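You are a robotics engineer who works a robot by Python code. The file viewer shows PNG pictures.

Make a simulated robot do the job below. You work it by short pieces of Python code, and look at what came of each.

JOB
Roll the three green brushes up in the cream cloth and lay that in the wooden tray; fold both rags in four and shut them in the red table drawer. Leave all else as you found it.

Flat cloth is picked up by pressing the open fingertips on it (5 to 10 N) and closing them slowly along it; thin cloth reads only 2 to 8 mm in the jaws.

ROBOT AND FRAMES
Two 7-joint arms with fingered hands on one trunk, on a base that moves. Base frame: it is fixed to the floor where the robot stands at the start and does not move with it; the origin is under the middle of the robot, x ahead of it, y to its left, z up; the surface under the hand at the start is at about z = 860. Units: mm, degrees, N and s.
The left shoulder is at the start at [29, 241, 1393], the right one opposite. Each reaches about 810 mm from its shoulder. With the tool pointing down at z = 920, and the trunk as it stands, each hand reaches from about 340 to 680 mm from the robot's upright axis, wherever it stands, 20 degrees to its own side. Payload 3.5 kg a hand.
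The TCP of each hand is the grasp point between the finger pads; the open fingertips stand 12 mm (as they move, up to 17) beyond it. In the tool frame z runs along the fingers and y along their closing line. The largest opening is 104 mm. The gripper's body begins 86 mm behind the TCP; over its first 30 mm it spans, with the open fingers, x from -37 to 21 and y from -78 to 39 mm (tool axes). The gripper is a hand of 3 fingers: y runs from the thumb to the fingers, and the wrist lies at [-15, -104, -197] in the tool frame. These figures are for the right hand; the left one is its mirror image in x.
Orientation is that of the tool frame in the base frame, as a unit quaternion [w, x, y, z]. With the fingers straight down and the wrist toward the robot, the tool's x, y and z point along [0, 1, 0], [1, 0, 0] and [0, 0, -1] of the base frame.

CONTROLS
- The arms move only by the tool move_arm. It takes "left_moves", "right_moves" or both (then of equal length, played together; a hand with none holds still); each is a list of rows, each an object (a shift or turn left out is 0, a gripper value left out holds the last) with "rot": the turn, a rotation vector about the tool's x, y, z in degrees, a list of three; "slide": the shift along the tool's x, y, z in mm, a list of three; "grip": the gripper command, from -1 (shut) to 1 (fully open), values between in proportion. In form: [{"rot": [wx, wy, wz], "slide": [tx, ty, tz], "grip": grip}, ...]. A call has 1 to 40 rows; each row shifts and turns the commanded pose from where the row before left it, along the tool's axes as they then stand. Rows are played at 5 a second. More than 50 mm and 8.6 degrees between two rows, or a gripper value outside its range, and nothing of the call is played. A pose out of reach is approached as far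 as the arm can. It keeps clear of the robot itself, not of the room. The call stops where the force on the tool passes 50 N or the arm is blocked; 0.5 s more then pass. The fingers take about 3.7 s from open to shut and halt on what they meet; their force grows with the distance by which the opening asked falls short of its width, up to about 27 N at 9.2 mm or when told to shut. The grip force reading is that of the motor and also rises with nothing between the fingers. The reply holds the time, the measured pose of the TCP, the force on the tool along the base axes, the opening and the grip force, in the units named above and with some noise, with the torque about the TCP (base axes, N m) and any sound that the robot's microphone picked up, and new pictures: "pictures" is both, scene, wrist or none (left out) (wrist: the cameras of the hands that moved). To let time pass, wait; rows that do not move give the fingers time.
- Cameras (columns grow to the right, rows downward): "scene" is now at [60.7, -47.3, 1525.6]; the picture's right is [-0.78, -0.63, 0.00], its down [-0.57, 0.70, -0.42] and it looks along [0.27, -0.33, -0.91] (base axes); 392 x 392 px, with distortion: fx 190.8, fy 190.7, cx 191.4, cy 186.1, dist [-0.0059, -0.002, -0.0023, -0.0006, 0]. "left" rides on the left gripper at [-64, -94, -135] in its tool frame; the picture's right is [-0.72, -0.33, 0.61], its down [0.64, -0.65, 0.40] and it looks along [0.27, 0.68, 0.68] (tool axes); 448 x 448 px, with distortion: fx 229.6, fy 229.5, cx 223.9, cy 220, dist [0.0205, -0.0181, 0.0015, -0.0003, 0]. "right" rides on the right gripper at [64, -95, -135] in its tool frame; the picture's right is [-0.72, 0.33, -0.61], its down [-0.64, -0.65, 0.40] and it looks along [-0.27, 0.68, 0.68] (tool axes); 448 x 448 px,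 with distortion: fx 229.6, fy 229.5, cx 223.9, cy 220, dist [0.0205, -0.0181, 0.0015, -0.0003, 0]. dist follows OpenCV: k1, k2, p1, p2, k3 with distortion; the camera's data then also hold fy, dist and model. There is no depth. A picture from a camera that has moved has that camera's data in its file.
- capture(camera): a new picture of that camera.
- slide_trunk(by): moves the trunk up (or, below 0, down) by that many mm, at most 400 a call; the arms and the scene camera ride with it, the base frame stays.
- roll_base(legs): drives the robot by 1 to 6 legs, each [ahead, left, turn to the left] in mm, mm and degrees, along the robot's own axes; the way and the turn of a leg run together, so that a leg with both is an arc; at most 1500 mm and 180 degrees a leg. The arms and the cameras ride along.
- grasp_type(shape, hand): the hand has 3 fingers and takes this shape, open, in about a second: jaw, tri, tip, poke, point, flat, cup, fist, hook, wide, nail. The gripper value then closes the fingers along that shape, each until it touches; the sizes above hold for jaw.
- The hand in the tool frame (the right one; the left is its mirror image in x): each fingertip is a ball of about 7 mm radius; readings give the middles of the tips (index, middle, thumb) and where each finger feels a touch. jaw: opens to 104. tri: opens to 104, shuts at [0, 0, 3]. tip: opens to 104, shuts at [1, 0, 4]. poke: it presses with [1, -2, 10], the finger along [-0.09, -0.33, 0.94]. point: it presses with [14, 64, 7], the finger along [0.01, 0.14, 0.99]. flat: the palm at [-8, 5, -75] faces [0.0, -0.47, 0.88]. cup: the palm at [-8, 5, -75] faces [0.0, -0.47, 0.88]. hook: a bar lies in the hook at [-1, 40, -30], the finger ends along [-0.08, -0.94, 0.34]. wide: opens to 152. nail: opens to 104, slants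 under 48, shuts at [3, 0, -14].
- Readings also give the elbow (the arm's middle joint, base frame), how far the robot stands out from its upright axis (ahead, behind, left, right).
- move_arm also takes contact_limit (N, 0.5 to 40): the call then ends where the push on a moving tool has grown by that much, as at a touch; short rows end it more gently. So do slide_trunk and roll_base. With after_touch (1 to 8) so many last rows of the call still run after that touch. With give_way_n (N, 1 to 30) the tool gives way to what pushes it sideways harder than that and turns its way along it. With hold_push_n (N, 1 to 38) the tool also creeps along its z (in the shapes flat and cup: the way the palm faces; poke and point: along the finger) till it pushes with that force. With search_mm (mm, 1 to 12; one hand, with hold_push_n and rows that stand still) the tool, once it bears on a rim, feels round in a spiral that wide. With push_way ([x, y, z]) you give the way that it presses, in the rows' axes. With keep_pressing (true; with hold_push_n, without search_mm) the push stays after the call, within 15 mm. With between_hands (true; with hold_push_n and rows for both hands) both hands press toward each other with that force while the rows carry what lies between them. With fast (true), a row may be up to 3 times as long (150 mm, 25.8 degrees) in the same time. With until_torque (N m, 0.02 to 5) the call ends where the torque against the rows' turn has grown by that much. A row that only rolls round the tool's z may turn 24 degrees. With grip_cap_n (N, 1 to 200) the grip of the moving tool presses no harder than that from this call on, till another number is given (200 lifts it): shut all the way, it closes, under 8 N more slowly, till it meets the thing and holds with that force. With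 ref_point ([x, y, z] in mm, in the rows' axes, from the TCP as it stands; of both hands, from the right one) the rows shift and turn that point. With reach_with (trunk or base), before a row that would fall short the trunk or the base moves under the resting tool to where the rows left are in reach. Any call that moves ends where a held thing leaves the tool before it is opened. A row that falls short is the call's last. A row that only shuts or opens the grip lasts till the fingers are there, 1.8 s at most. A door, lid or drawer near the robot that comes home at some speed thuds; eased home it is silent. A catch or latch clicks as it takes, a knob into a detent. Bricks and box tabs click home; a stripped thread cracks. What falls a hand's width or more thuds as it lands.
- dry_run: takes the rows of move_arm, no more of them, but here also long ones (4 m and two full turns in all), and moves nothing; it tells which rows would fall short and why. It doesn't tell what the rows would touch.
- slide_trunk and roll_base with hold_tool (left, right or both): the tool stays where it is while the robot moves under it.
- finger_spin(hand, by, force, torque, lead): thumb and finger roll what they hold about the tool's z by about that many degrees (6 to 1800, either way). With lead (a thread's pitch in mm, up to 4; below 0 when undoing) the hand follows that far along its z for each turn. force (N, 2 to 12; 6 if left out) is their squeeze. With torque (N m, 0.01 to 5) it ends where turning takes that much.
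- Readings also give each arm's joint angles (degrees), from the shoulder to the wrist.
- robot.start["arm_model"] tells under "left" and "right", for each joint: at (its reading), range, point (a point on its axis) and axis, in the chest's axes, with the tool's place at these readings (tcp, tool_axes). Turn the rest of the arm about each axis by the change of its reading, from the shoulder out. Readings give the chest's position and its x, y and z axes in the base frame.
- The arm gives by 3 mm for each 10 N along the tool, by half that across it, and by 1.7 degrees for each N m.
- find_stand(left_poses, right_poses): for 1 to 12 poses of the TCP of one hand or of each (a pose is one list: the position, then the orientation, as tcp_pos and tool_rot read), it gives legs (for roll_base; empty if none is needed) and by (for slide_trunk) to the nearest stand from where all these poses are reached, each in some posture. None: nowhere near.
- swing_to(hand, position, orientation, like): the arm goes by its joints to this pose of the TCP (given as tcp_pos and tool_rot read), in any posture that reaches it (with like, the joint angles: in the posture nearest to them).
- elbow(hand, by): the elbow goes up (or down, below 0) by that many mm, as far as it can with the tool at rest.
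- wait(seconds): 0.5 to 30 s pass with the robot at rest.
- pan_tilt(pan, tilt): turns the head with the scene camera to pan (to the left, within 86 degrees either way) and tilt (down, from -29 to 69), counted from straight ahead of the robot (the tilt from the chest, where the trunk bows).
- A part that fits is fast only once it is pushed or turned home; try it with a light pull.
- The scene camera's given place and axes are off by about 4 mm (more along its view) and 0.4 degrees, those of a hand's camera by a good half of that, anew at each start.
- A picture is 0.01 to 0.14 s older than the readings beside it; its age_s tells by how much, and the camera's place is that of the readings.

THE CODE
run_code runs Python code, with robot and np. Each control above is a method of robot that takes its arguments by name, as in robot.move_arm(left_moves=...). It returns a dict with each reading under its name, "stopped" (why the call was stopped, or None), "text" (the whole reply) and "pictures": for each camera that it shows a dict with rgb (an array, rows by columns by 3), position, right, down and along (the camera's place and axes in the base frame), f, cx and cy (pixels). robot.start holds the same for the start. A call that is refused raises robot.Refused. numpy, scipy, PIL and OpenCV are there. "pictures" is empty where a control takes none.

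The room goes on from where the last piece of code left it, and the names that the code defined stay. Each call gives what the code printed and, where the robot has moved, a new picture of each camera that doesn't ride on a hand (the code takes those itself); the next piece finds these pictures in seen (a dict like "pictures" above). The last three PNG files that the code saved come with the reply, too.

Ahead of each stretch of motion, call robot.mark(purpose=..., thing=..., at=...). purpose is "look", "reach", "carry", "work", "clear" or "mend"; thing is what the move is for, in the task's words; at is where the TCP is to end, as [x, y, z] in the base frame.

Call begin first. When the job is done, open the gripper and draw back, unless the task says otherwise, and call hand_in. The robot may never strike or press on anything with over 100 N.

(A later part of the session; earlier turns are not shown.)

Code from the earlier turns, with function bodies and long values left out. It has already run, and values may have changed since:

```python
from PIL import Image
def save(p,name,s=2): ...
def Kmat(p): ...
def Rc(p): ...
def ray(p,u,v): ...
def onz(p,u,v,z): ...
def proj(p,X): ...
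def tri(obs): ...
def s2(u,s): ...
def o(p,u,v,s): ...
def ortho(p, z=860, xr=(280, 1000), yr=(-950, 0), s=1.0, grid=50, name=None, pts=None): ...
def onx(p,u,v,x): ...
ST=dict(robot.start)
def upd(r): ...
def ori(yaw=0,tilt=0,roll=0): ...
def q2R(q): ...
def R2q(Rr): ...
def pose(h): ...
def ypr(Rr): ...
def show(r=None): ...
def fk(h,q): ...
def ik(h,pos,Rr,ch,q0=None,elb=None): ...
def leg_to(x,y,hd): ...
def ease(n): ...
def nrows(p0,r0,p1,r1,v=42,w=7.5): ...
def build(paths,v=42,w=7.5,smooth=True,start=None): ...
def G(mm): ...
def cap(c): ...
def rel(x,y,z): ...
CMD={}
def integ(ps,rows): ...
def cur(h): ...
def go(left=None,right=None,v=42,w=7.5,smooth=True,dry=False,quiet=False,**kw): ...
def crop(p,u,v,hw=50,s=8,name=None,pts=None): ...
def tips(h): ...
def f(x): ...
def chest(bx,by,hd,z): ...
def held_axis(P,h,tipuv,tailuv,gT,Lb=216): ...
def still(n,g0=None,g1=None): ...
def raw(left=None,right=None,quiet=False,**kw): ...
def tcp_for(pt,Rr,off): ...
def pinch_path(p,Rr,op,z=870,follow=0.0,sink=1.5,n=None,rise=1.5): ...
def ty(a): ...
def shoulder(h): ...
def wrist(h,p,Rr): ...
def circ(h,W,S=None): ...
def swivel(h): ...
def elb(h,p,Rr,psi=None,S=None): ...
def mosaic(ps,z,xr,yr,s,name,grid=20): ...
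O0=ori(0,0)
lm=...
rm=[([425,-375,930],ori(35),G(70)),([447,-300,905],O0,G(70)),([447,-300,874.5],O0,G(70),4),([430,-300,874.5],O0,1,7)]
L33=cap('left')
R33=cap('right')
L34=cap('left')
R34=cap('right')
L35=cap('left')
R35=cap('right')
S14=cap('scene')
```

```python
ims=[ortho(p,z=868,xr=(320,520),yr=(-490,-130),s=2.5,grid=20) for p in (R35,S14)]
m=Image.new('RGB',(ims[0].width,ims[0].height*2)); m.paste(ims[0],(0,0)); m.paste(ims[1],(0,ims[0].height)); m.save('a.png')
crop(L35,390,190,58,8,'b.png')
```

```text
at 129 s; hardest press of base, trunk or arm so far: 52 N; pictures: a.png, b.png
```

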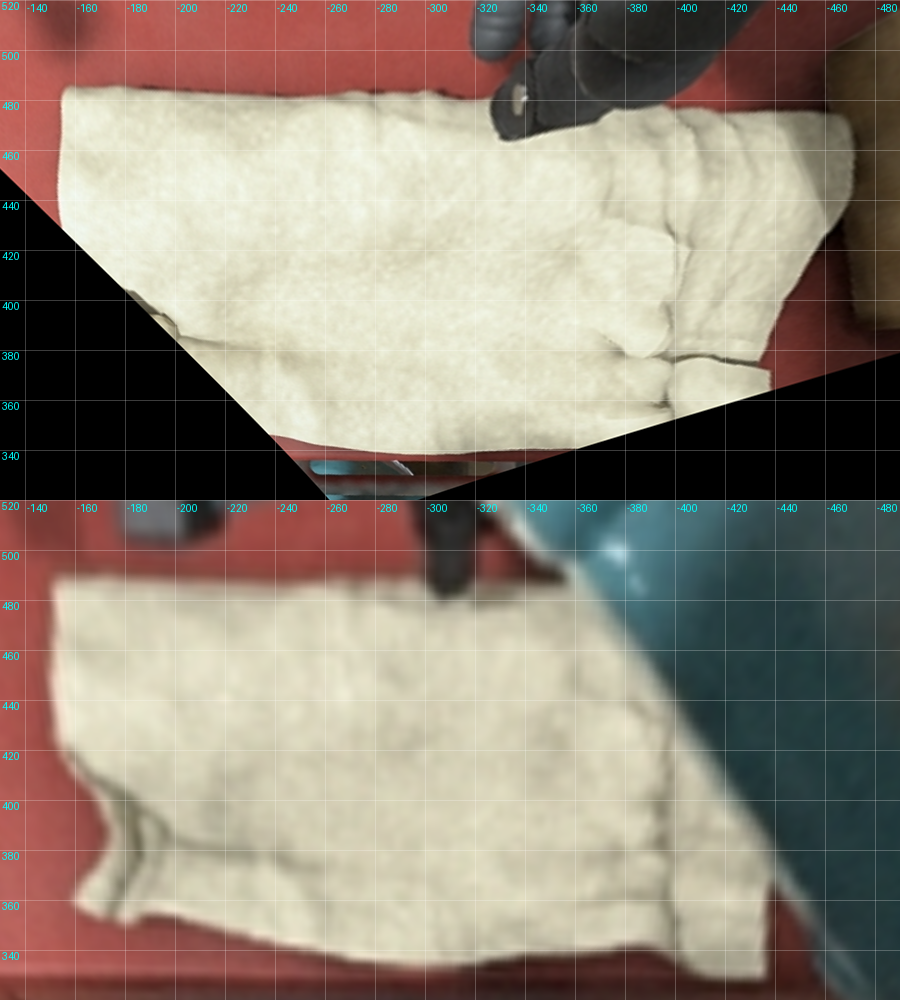

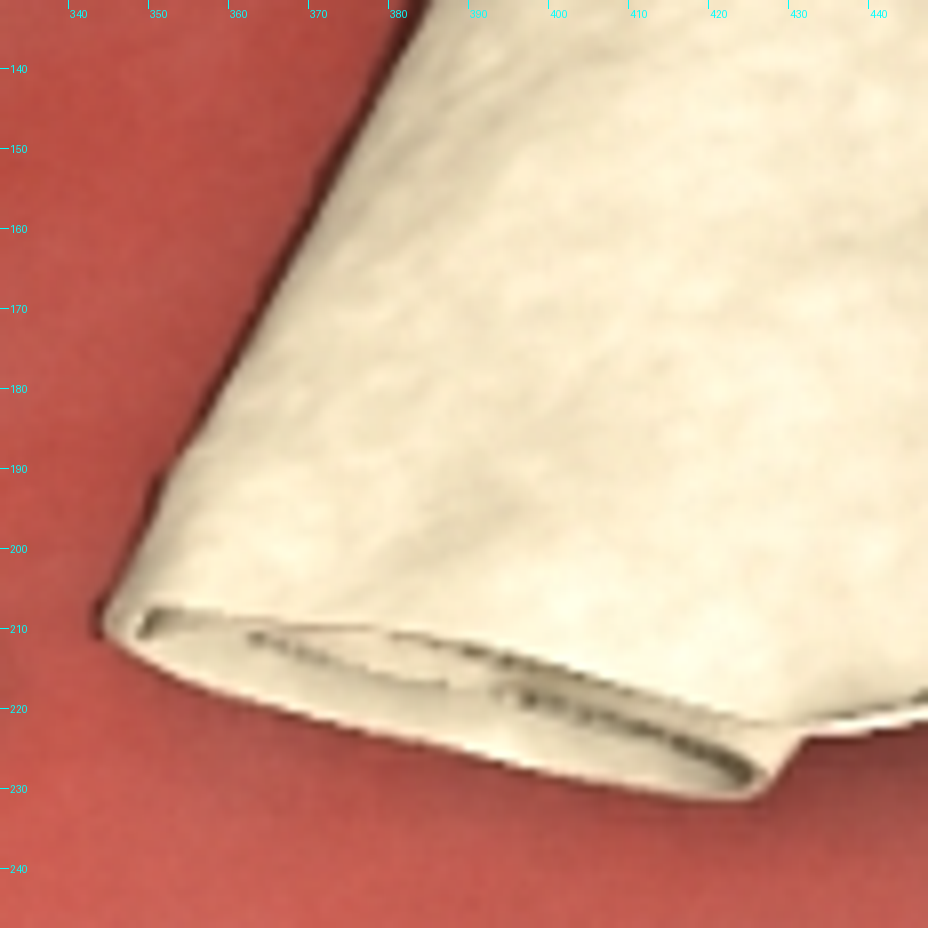

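```python
robot.mark(purpose="mend",thing="the cloth roll",at=[436,-302,871])
O1=ori(0,-1.5)
w=[([450,-303,915],O1,G(78),11),([447,-302,876],O1,G(78),3),([447,-302,871.5],O1,G(78),2)]
r=go(right=w,v=20,grip_cap_n=20,quiet=True); print(ST['right_fingertips'],ST['right_wrist_force'],ST['right_tcp_pos'])
w=[([447-1.2*(i+1),-302,871.3],O1,G(78-5*(i+1)),1) for i in range(10)]+[([435,-302,871.3],O1,-1,4)]
r=go(right=w,smooth=False)
print(ST['right_fingertips'])
L36=cap('left');R36=cap('right'); crop(L36,380,140,68,6,'a.png'); save(R36,'b.png',2)
```

```text
>> ['right_touch: [-, [-9.6, 45.9, 12.5], -]', 'hardest press of base, trunk or arm so far: 52 N', 'stops so far: 1']
[[6.1, 46.7, 3.2], [-11.3, 46.4, 3.7], [-0.1, -46.8, 3.3]] [-0.1, 0.0, 3.0] [447.1, -301.7, 872.9]
t 135.3 stopped None base [31.7, -284.1, -1.6] chest [66.4, -288.5, 1242.2] out [530.0, 240.0, 510.0, 310.0]
  left [499.9, -60.0, 965.9] [-30.1  -0.2  -0. ] F [-0.2, -0.1, 0.0] open 48.5 gf 0.0 elb [210.1, 139.0, 1032.0] q [26.9, 40.7, -15.2, 120.8, 48.3, -85.0, 6.8]
  right [434.8, -301.6, 871.8] [ 0.3 -1.6  0. ] F [0.3, 0.0, 0.4] open 20.1 gf 19.9 elb [193.0, -529.0, 960.0] q [24.5, 3.6, -52.1, 111.7, -10.2, -97.5, 48.1]
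  >> ['left_mean force: [-0.11, -0.14, -0.07]', 'right_mean force: [0.45, 0.11, 0.19]', 'right_touch: [-, [-11.4, 9.3, -2.4], -]', 'hardest press of base, trunk or arm so far: 52 N', 'stops so far: 1']
[[7.2, 13.2, 1.7], [-10.3, 14.5, 2.7], [0.1, -10.5, 0.0]]
at 135 s; hardest press of base, trunk or arm so far: 52 N; pictures: scene, a.png, b.png
```

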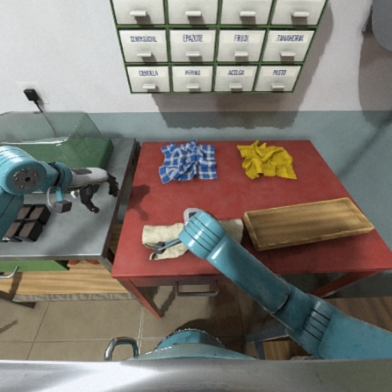

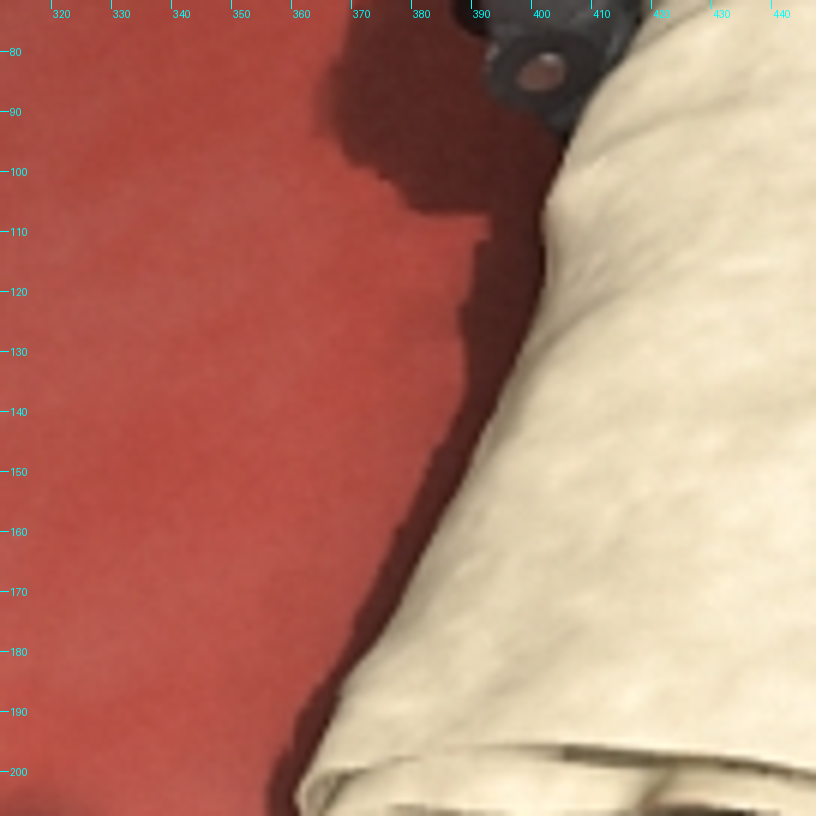

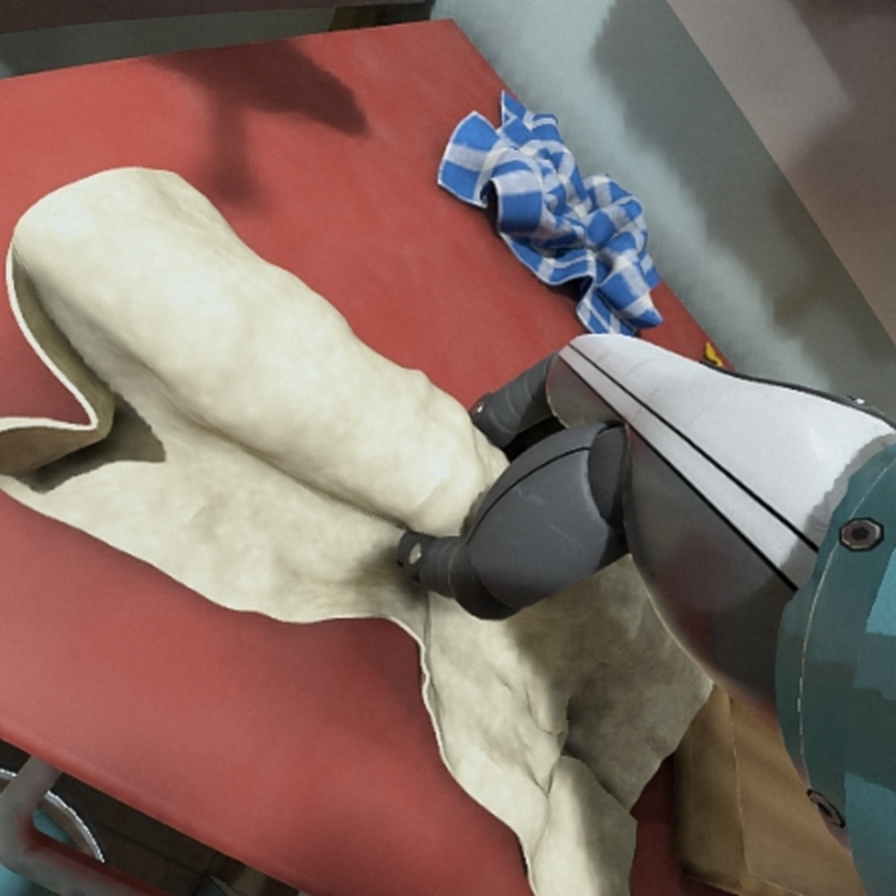

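```python
robot.mark(purpose="carry",thing="the cloth roll to the wooden tray",at=[450,-312,945])
r=go(right=[([436,-302,895],O1,-1,3),([448,-312,945],ori(0,-6),-1,4)],v=20)
print(ST['right_fingertips'])
L37=cap('left');R37=cap('right'); save(L37,'a.png',2); save(R37,'b.png',2); S15=cap('scene'); crop(S15,195,225,65,6,'c.png')
```

```text
t 137.1 stopped None base [31.7, -284.1, -1.6] chest [66.5, -288.4, 1242.3] out [530.0, 240.0, 510.0, 300.0]
  left [500.0, -60.0, 965.7] [-30.1  -0.2  -0. ] F [0.0, -0.2, -0.1] open 48.5 gf 0.1 elb [209.0, 139.0, 1032.0] q [26.8, 40.7, -15.2, 120.8, 48.3, -85.0, 6.8]
  right [447.6, -311.8, 945.8] [-0.2 -6.2 -0. ] F [0.1, -0.2, -1.0] open 19.2 gf 20.3 elb [237.0, -508.0, 983.0] q [33.3, -1.1, -45.0, 114.9, -2.8, -112.7, 42.6]
  >> ['right_touch: [-, [-11.2, 9.9, -1.7], -]', 'hardest press of base, trunk or arm so far: 52 N', 'stops so far: 1']
[[6.6, 12.0, 2.8], [-11.3, 14.1, 3.9], [-1.3, -12.0, 1.3]]
at 138 s; hardest press of base, trunk or arm so far: 52 N; pictures: scene, a.png, b.png, c.png
```

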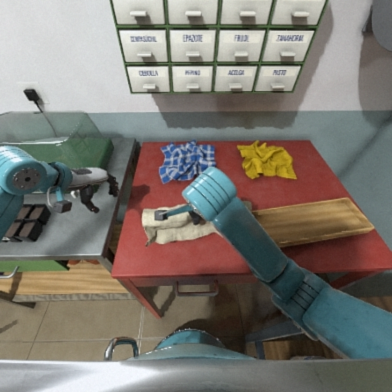

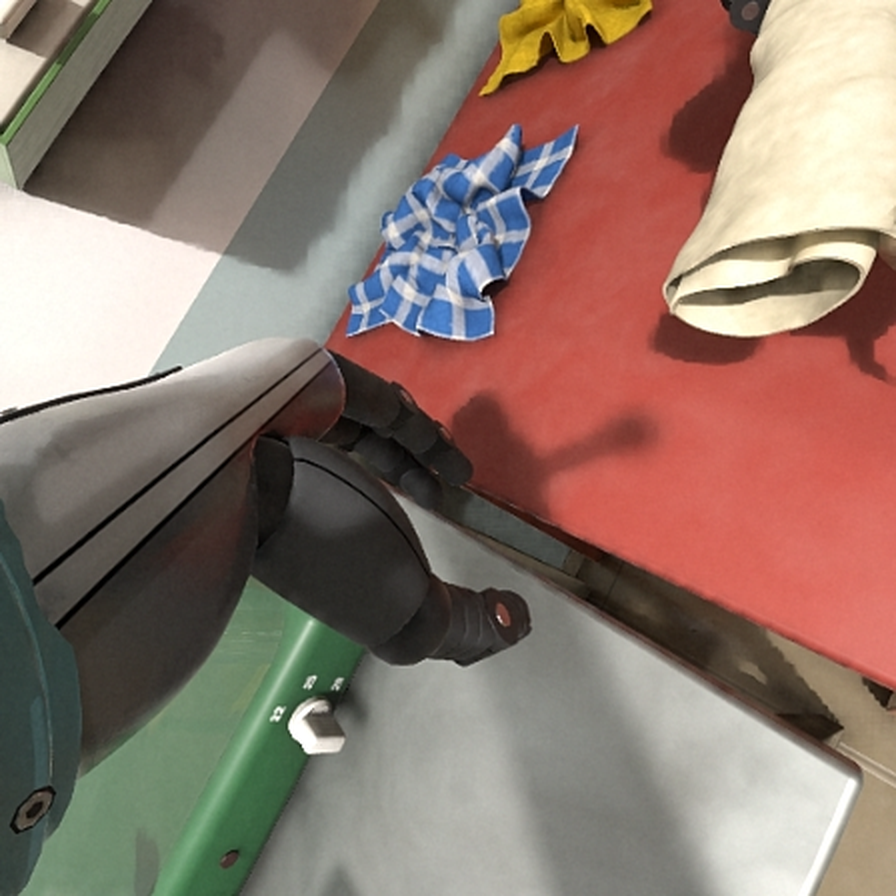

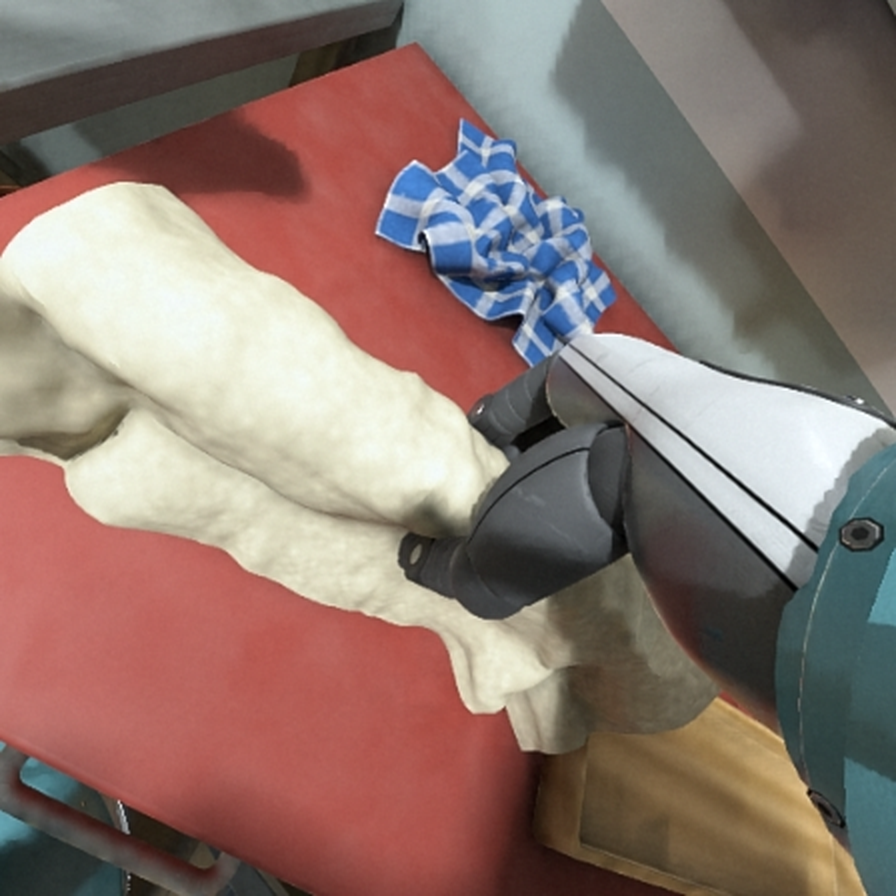

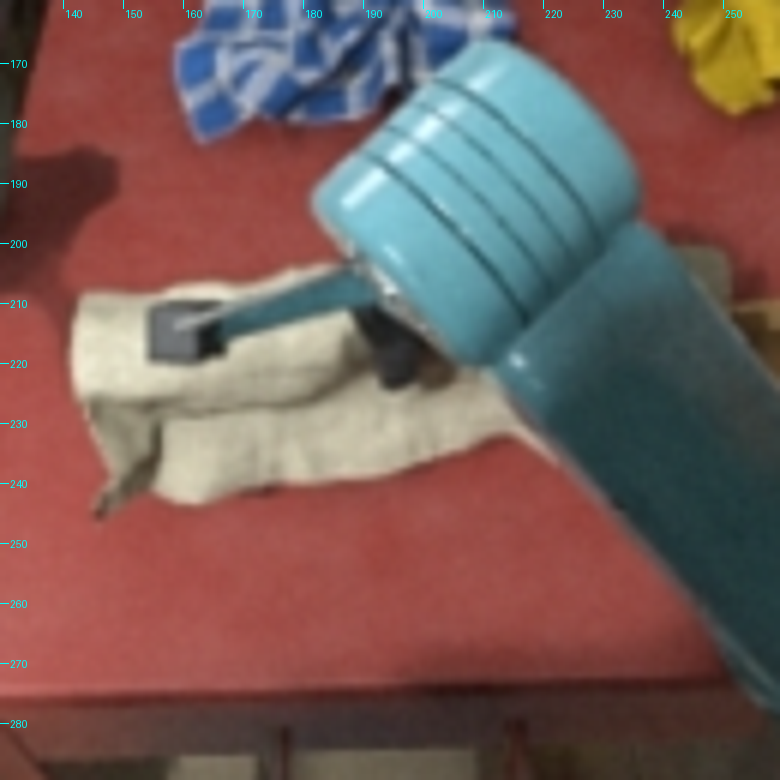

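```python
print('left end front',tri([o(L37,668,292,2),(S15,143,208.5)]),'left end rear',tri([o(L37,880,240,2),(S15,143,226)]))
print('right end',onz(S15,251,201,948),onz(R37,s2(715,2),s2(697,2),945),onz(R37,s2(620,2),s2(735,2),935))
print('tail', tri([o(R37,100,520,2),(S15,160,243)]), tri([o(R37,350,610,2),(S15,193,238)]))
ortho(S15,z=945,xr=(340,540),yr=(-500,-130),s=2.4,grid=20,name='a.png',pts=[pose('right')[0]])
print(swivel('right'))
for P in ([520,-560,950],[527,-662,935],[461,-662,880]):
    print([elb('right',P,ori(4,tl,rl),ps) for tl,rl in((-6,0),) for ps in (0,10,20,30)])
```

```text
left end front (array([ 471.7, -168.7,  963.6]), [3.1, 3.1]) left end rear (array([ 414.8, -178.1,  972.2]), [0.7, 0.7])
right end [ 503.41163782 -478.20435487  948.        ] [ 476.27414031 -499.32702614  945.        ] [ 432.79744844 -444.15248257  935.        ]
tail (array([ 396.1, -219.8,  915.2]), [4.5, 4.5]) (array([ 412. , -306.4,  915.4]), [4.7, 4.7])
18.931652110393838
[(array([ 225., -550.,  976.]), 373), (array([ 221., -589.,  979.]), 373), (array([ 218., -627.,  989.]), 373), (array([ 216., -662., 1005.]), 373)]
[(array([ 230., -593.,  985.]), 409), (array([ 217., -626.,  988.]), 409), (array([ 205., -659.,  998.]), 409), (array([ 196., -691., 1012.]), 409)]
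[(array([ 160., -571.,  951.]), 371), (array([ 144., -606.,  954.]), 371), (array([ 130., -642.,  964.]), 371), (array([ 120., -677.,  979.]), 371)]
at 138 s; hardest press of base, trunk or arm so far: 52 N; pictures: a.png
```

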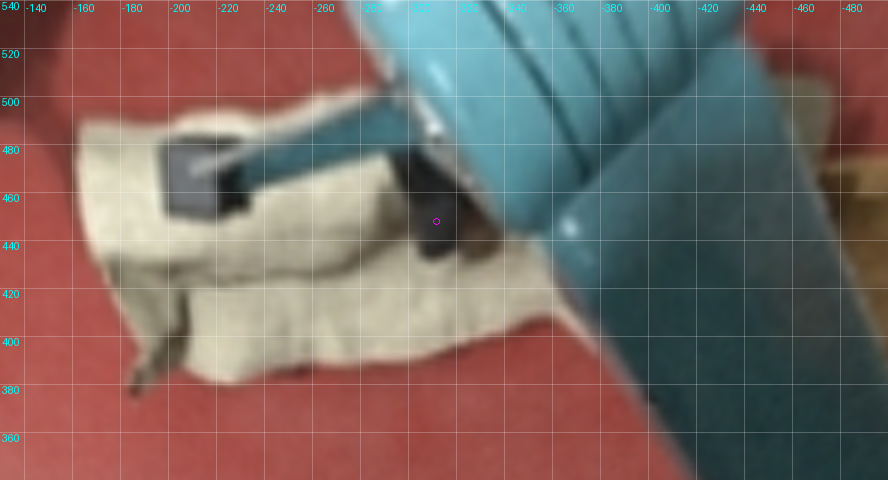

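```python
robot.mark(purpose="carry",thing="the cloth roll to the wooden tray",at=[520,-653,945])
lm=[([530,-130,975],ori(-50),G(50)),([560,-215,975],ori(-72),G(50))]
rm=[([492,-470,962],ori(2,4),-1),([520,-653,945],ori(3,14),-1)]
go(left=lm,right=rm,dry=True,v=30)
r=go(left=lm,right=rm,v=30); print(swivel('right'),elb('right',[460,-656,881],ori(3,0)),elb('right',[488,-654,899],ori(3,12)))
L38=cap('left');R38=cap('right'); save(L38,'a.png',2); save(R38,'b.png',2); S16=cap('scene'); crop(S16,305,210,75,6,'c.png')
```

```text
13 rows; every row is in reach
left fingertips at the last pose, as now bent (base frame): [[564.0, -248.0, 971.0], [580.0, -242.0, 971.0], [550.0, -184.0, 972.0]]
right fingertips at the last pose, as now bent (base frame): [[533.0, -646.0, 946.0], [535.0, -664.0, 946.0], [509.0, -655.0, 942.0]]
t 141.3 stopped stopped in row 11 (right hand): the arm was blocked (forearm on something outside); the commanded pose is now the measured one base [31.8, -287.5, -1.8] chest [66.7, -288.2, 1242.4] out [560.0, 240.0, 440.0, 490.0]
  left [542.9, -164.9, 975.4] [-59.5  -0.   -0.1] F [-0.1, 0.1, -0.2] open 48.5 gf 0.0 elb [294.0, 72.0, 1048.0] q [46.2, 27.3, -29.5, 100.5, 59.1, -85.7, -18.0]
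  right [517.5, -539.1, 956.8] [2.7 8.9 0.6] F [-0.1, 0.1, -1.3] open 18.8 gf 20.1 elb [177.0, -709.0, 1017.0] q [24.3, 37.8, -21.7, 123.8, 22.8, -80.3, 32.9]
  >> ['right_touch: [-, [-10.9, 10.3, -1.5], -]', 'the right forearm leant on something, up to 49 N', 'hardest press of base, trunk or arm so far: 52 N', 'stops so far: 2', 'stopped in row 11 (right hand): the arm was blocked (forearm on something outside); the commanded pose is now the measured one']
44.09035643979662 (array([  89., -717., 1003.]), 354) (array([  77., -713., 1000.]), 349)
at 141 s; hardest press of base, trunk or arm so far: 52 N; pictures: scene, a.png, b.png, c.png
```

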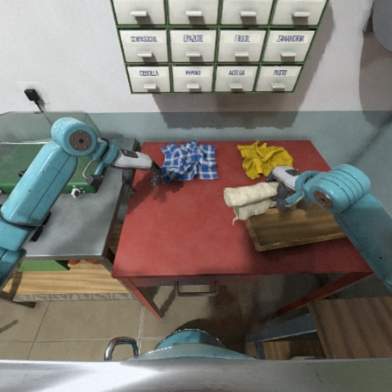

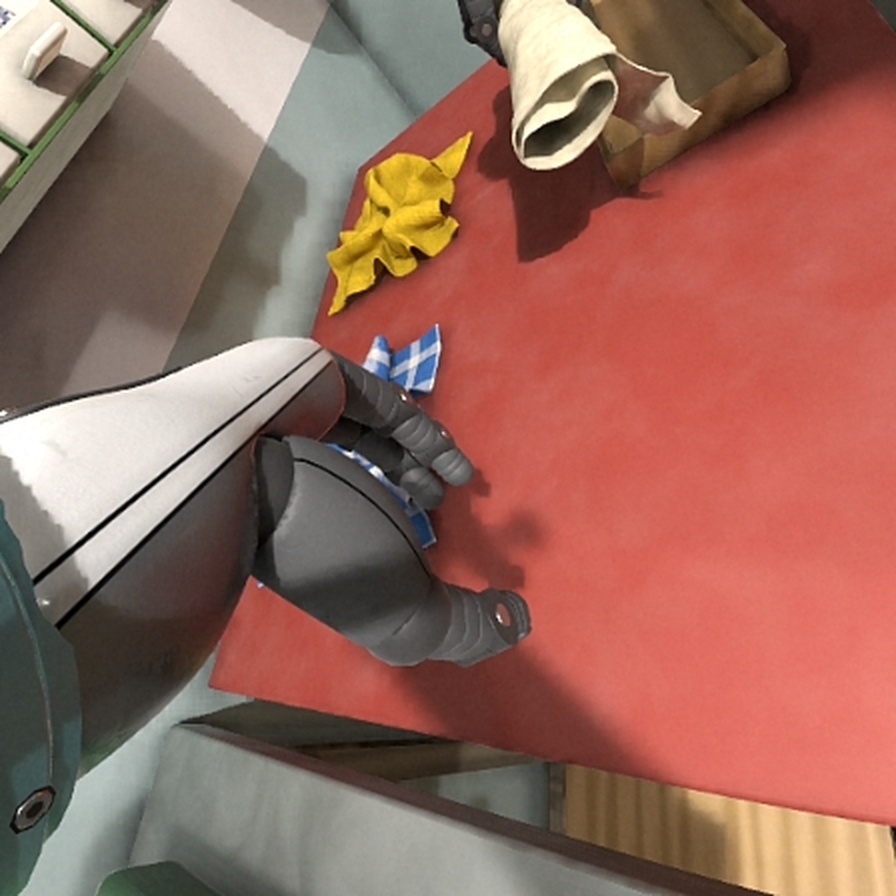

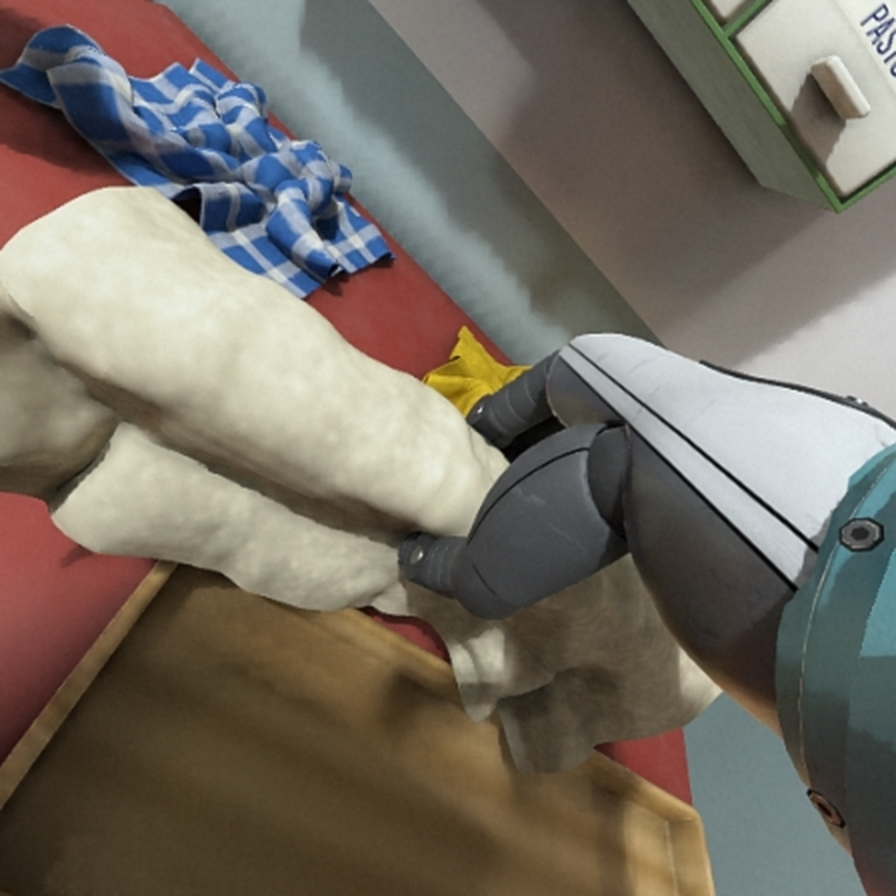

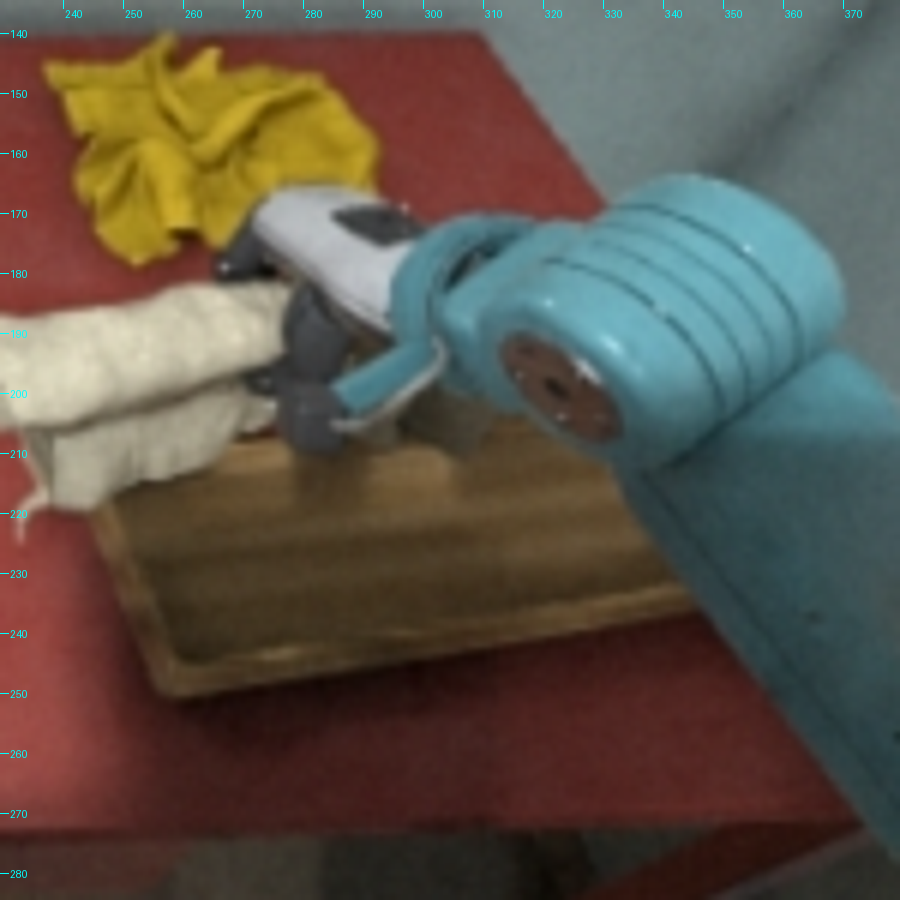

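```python
def cabdist(e):
    dx=max(e[0]-160,0); dy=max(e[1]+770,0); return np.hypot(dx,dy)
def worst(p,Rr,S=None,psis=(0,15,30,45,60,75)):
    return round(min(cabdist(elb('right',p,Rr,ps,S)[0]) for ps in psis))
S_new=shoulder('right')+[0,128,0]
print([worst(P,ori(3,t),S_new) for P,t in (([517,-539,957],9),([520,-653,945],14),([488,-654,899],12),([460,-656,881],0))],elb('right',[460,-656,881],ori(3,0),30,S_new))
robot.mark(purpose="mend",thing="room for the right elbow",at=list(map(float,ST['right_tcp_pos'])))
r=upd(robot.elbow(hand='right',by=-35)); show(r)
r=upd(robot.roll_base(legs=[leg_to(35,-160,-2)],hold_tool='right')); show(r); print(r['text'][-200:]); CMD.clear()
```

```text
[93, 90, 100, 98] (array([ 110., -573.,  993.]), 423)
t 142.3 stopped None base [32.1, -287.5, -1.8] chest [67.0, -288.0, 1242.7] out [560.0, 240.0, 440.0, 440.0]
  left [543.2, -164.6, 975.4] [-59.4  -0.   -0.1] F [-0.1, 0.1, 0.3] open 48.5 gf 0.0 elb [295.0, 72.0, 1048.0] q [46.2, 27.3, -29.6, 100.4, 59.0, -85.7, -18.0]
  right [518.1, -538.3, 957.1] [2.8 9.1 0.6] F [-0.2, 0.0, -0.9] open 18.8 gf 20.3 elb [171.0, -661.0, 983.0] q [20.1, 26.4, -12.0, 123.8, 18.6, -84.7, 20.8]
t 145.9 stopped None base [35.0, -158.5, -2.3] chest [69.6, -157.6, 1242.7] out [560.0, 240.0, 440.0, 500.0]
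  left [546.9, -38.8, 975.3] [-60.   -0.   -0.1] F [-0.1, 0.1, 0.2] open 48.5 gf 0.1 elb [301.0, 200.0, 1048.0] q [46.2, 27.3, -29.6, 100.4, 59.0, -85.6, -18.0]
  right [515.8, -538.5, 957.0] [2.2 9.1 0.6] F [-0.2, -0.2, -1.1] open 18.8 gf 20.3 elb [132.0, -592.0, 1013.0] q [13.4, 38.9, 5.0, 115.5, 38.0, -74.4, 8.8]
7.6, 1242.7]
chest axes: [[0.9943, -0.0384, -0.0999], [0.0385, 0.9993, -0.0002], [0.0998, -0.0036, 0.995]]
head pan, tilt: [-0.1, 48.0]
hardest press of base, trunk or arm so far: 52 N
stops so far: 2
at 146 s; hardest press of base, trunk or arm so far: 52 N; pictures: scene
```

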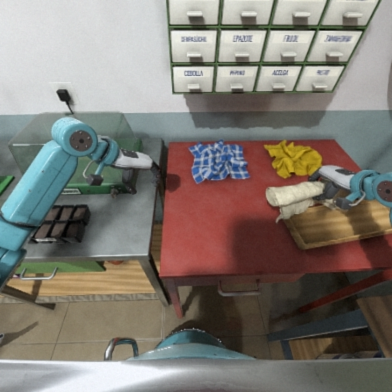

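```python
robot.mark(purpose="carry",thing="the cloth roll to the wooden tray",at=[516,-653,925])
lm=[([555,-150,970],ori(-68),G(50)),([560,-215,960],ori(-75),G(50))]
rm=[([520,-630,948],ori(3,13),-1),([517,-653,925],ori(3,14),-1)]
r=go(left=lm,right=rm,v=25); print(swivel('right'))
L38=cap('left');R38=cap('right'); crop(L38,290,70,70,6,'a.png'); save(R38,'b.png',2); S16=cap('scene'); crop(S16,330,205,62,7,'c.png')
```

```text
t 148.3 stopped None base [35.0, -158.4, -2.3] chest [69.7, -157.9, 1242.1] out [570.0, 240.0, 320.0, 550.0]
  left [560.0, -215.9, 960.3] [-74.9  -0.2   0. ] F [-0.3, 0.5, 0.2] open 48.5 gf 0.0 elb [355.0, 75.0, 1079.0] q [59.7, 4.6, -46.0, 74.9, 57.2, -77.7, -25.5]
  right [516.6, -653.1, 925.1] [ 3.  14.1  0. ] F [0.1, 0.1, -0.7] open 18.6 gf 20.3 elb [103.0, -614.0, 1028.0] q [6.6, 43.8, 16.2, 97.3, 54.8, -57.3, -13.6]
  >> ['right_touch: [-, [-10.9, 8.9, -2.8], -]', 'hardest press of base, trunk or arm so far: 52 N', 'stops so far: 2']
44.676352082592956
at 148 s; hardest press of base, trunk or arm so far: 52 N; pictures: scene, a.png, b.png, c.png
```

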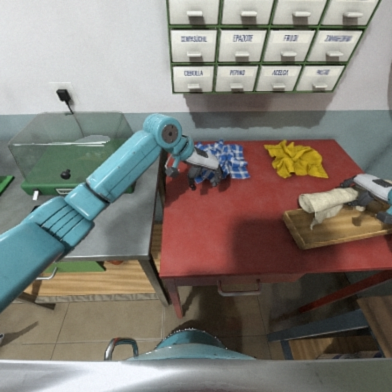

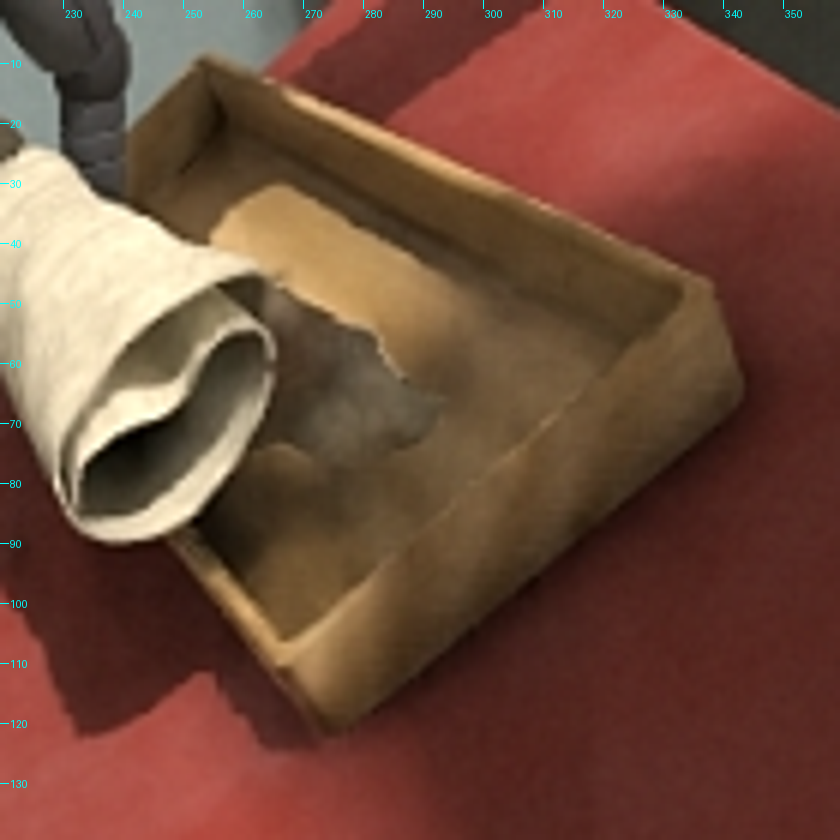

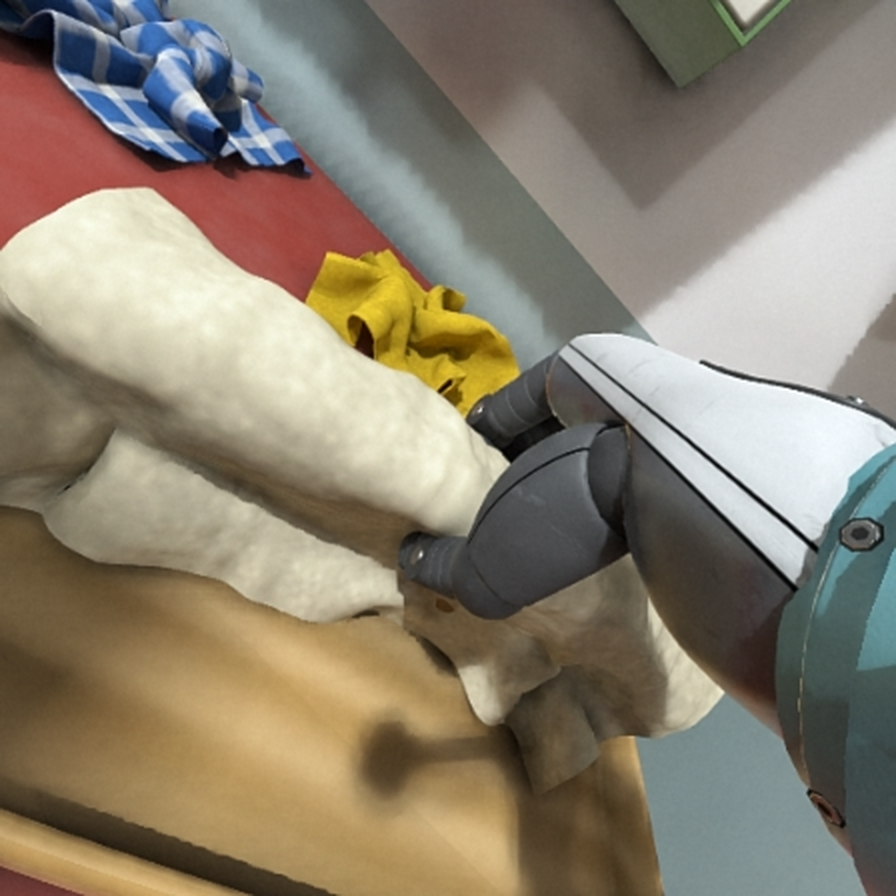

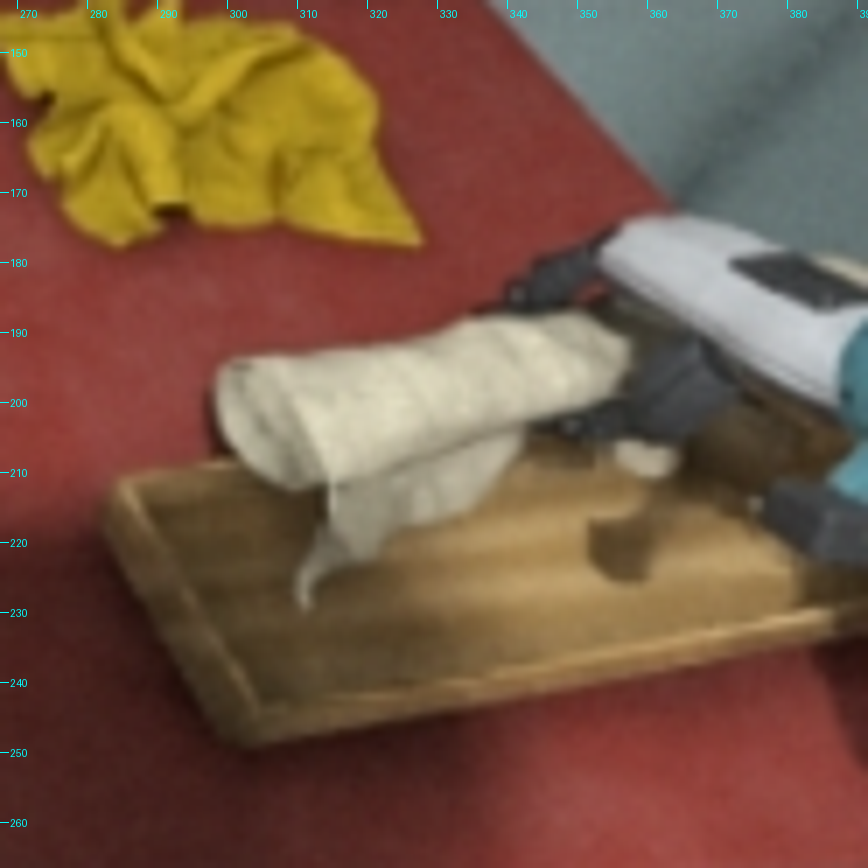

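```python
robot.mark(purpose="carry",thing="the cloth roll to the wooden tray",at=[462,-656,881])
r=go(right=[([518,-653,903],ori(3,16),-1),([490,-654,896],ori(3,14),-1),([468,-656,888],ori(3,8),-1)],v=10,contact_limit=6)
L39=cap('left');R39=cap('right'); crop(L39,290,70,70,6,'a.png'); save(R39,'b.png',2); S17=cap('scene'); crop(S17,330,215,62,7,'c.png')
```

```text
t 151.8 stopped None base [35.0, -158.4, -2.3] chest [69.6, -157.9, 1242.1] out [570.0, 240.0, 320.0, 550.0]
  left [559.9, -215.3, 960.2] [-74.9  -0.1   0. ] F [-0.1, 0.4, 0.1] open 48.5 gf 0.0 elb [355.0, 76.0, 1078.0] q [59.7, 4.7, -45.9, 75.1, 57.2, -77.7, -25.4]
  right [467.9, -655.9, 887.9] [ 3.   7.9 -0.1] F [0.3, -0.2, -0.7] open 18.6 gf 20.1 elb [68.0, -615.0, 1028.0] q [-2.6, 44.1, 19.4, 100.2, 55.2, -58.5, -13.5]
  >> ['right_touch: [-, [-10.7, 8.8, -2.0], -]', 'hardest press of base, trunk or arm so far: 52 N', 'stops so far: 2']
at 152 s; hardest press of base, trunk or arm so far: 52 N; pictures: scene, a.png, b.png, c.png
```

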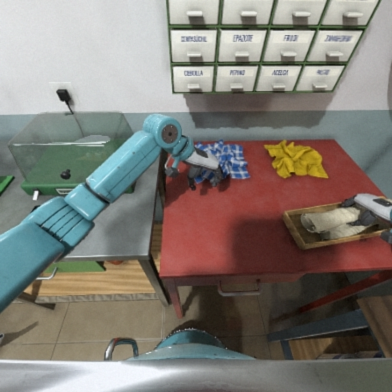

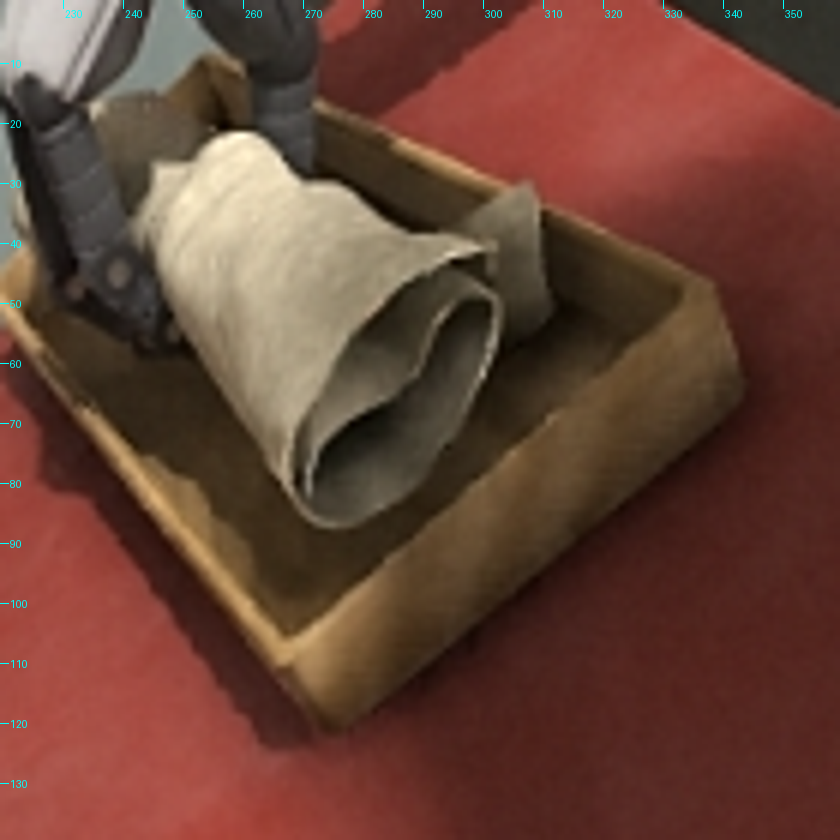

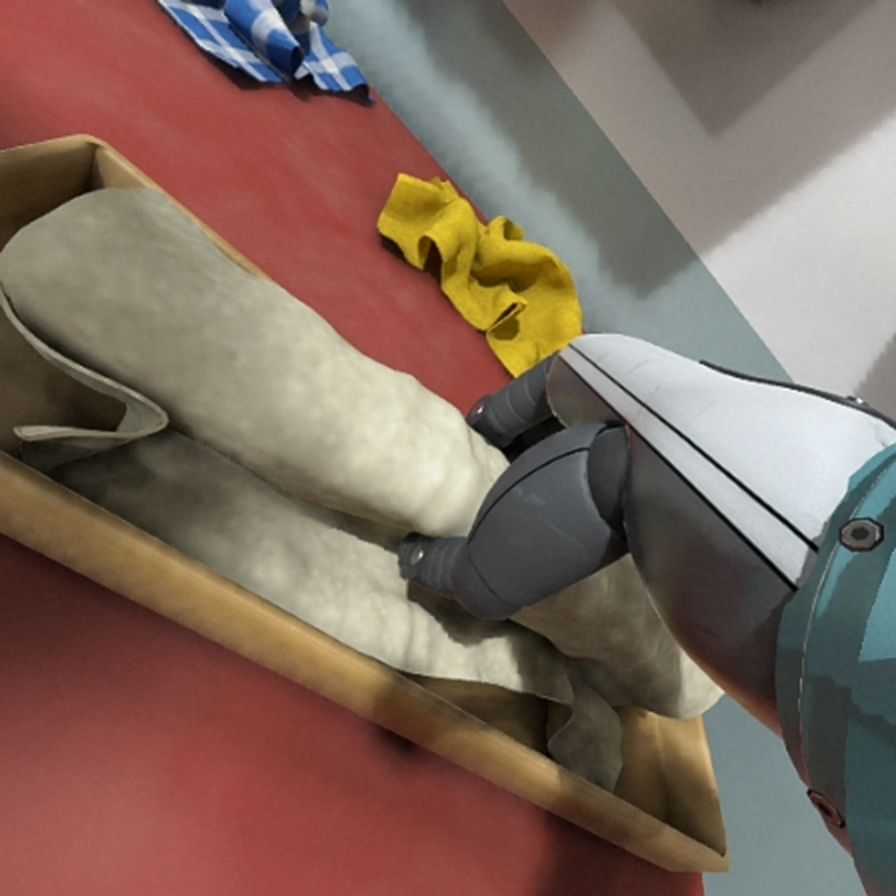

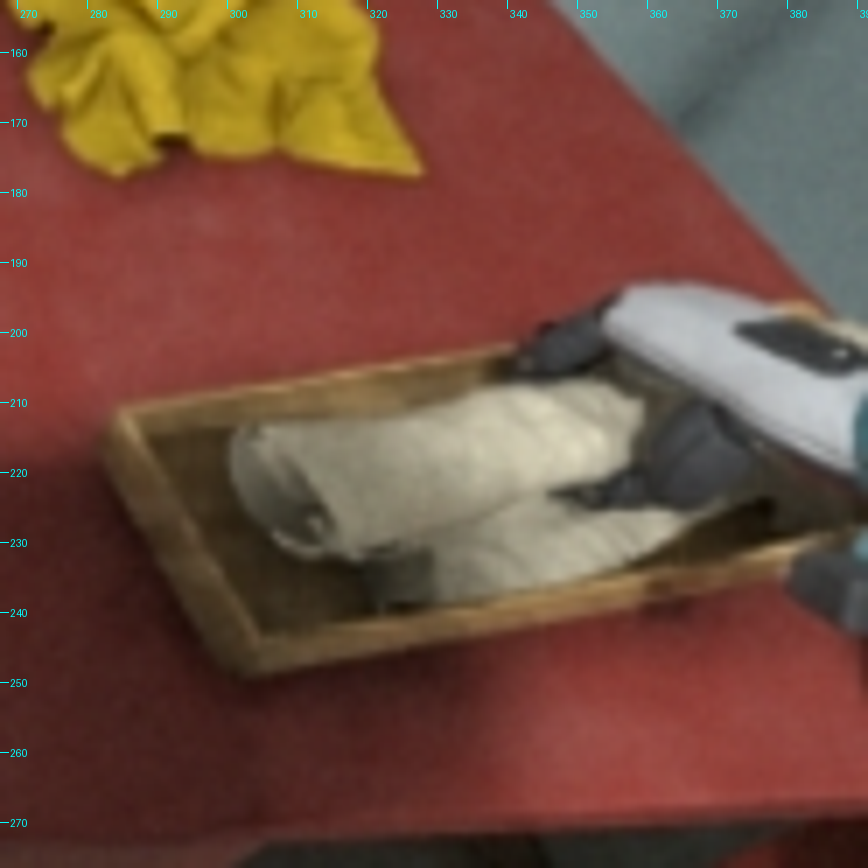

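```python
print('far-left rim',tri([(L39,266.5,110),(S17,284.7,211.3),o(R39,93,139,2)]))
print('near-left rim',tri([(L39,336,47),(S17,303.5,245.5)]))
print('near-right rim',tri([(L39,254,9.5),o(R39,724,848,2)]))
print('far-left foot',tri([(L39,274,121),(S17,282,218)]))
print([worst(P,ori(3,t)) for P,t in (([590,-645,930],14),([590,-645,905],14),([500,-653,903],10))])
```

```text
far-left rim (array([ 504.2, -474.2,  885. ]), [2.7, 2.0, 0.7])
near-left rim (array([ 388.7, -485. ,  887.9]), [0.4, 0.4])
near-right rim (array([ 436.3, -827.3,  891.3]), [3.0, 3.0])
far-left foot (array([ 501.5, -476.3,  855.4]), [1.4, 1.4])
[104, 110, 99]
at 152 s; hardest press of base, trunk or arm so far: 52 N; pictures: none, as the robot has not moved
```

```python
robot.mark(purpose="mend",thing="tuck the roll's tail under",at=[505,-652,907])
r=go(right=[([485,-654,915],ori(3,10),-1),([545,-648,938],ori(3,16),-1),([585,-643,932],ori(3,20),-1),([585,-643,909],ori(3,20),-1)],v=20,quiet=True)
L40=cap('left'); crop(L40,250,75,75,6,'a.png')
r=go(right=[([530,-650,908],ori(3,14),-1),([503,-653,906],ori(3,10),-1)],v=10,contact_limit=4)
L41=cap('left');R41=cap('right'); crop(L41,270,75,75,6,'b.png'); save(R41,'c.png',2)
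```

```text
>> ['right_touch: [-, [-10.4, 9.0, -3.2], -]', 'hardest press of base, trunk or arm so far: 52 N', 'stops so far: 2']
t 158.3 stopped None base [35.0, -158.4, -2.3] chest [69.4, -157.9, 1242.7] out [570.0, 240.0, 320.0, 550.0]
  left [559.9, -215.3, 960.2] [-74.9  -0.1   0. ] F [-0.1, 0.4, 0.1] open 48.5 gf 0.1 elb [354.0, 76.0, 1079.0] q [59.6, 4.7, -46.0, 75.0, 57.2, -77.6, -25.5]
  right [503.1, -652.6, 905.9] [2.8 9.9 0.4] F [0.3, 0.0, -1.0] open 18.4 gf 20.4 elb [98.0, -618.0, 1032.0] q [5.4, 44.9, 14.5, 96.6, 54.5, -58.5, -12.1]
  >> ['right_touch: [-, [-11.2, 8.7, -2.8], -]', 'hardest press of base, trunk or arm so far: 52 N', 'stops so far: 2']
at 158 s; hardest press of base, trunk or arm so far: 52 N; pictures: scene, a.png, b.png, c.png
```

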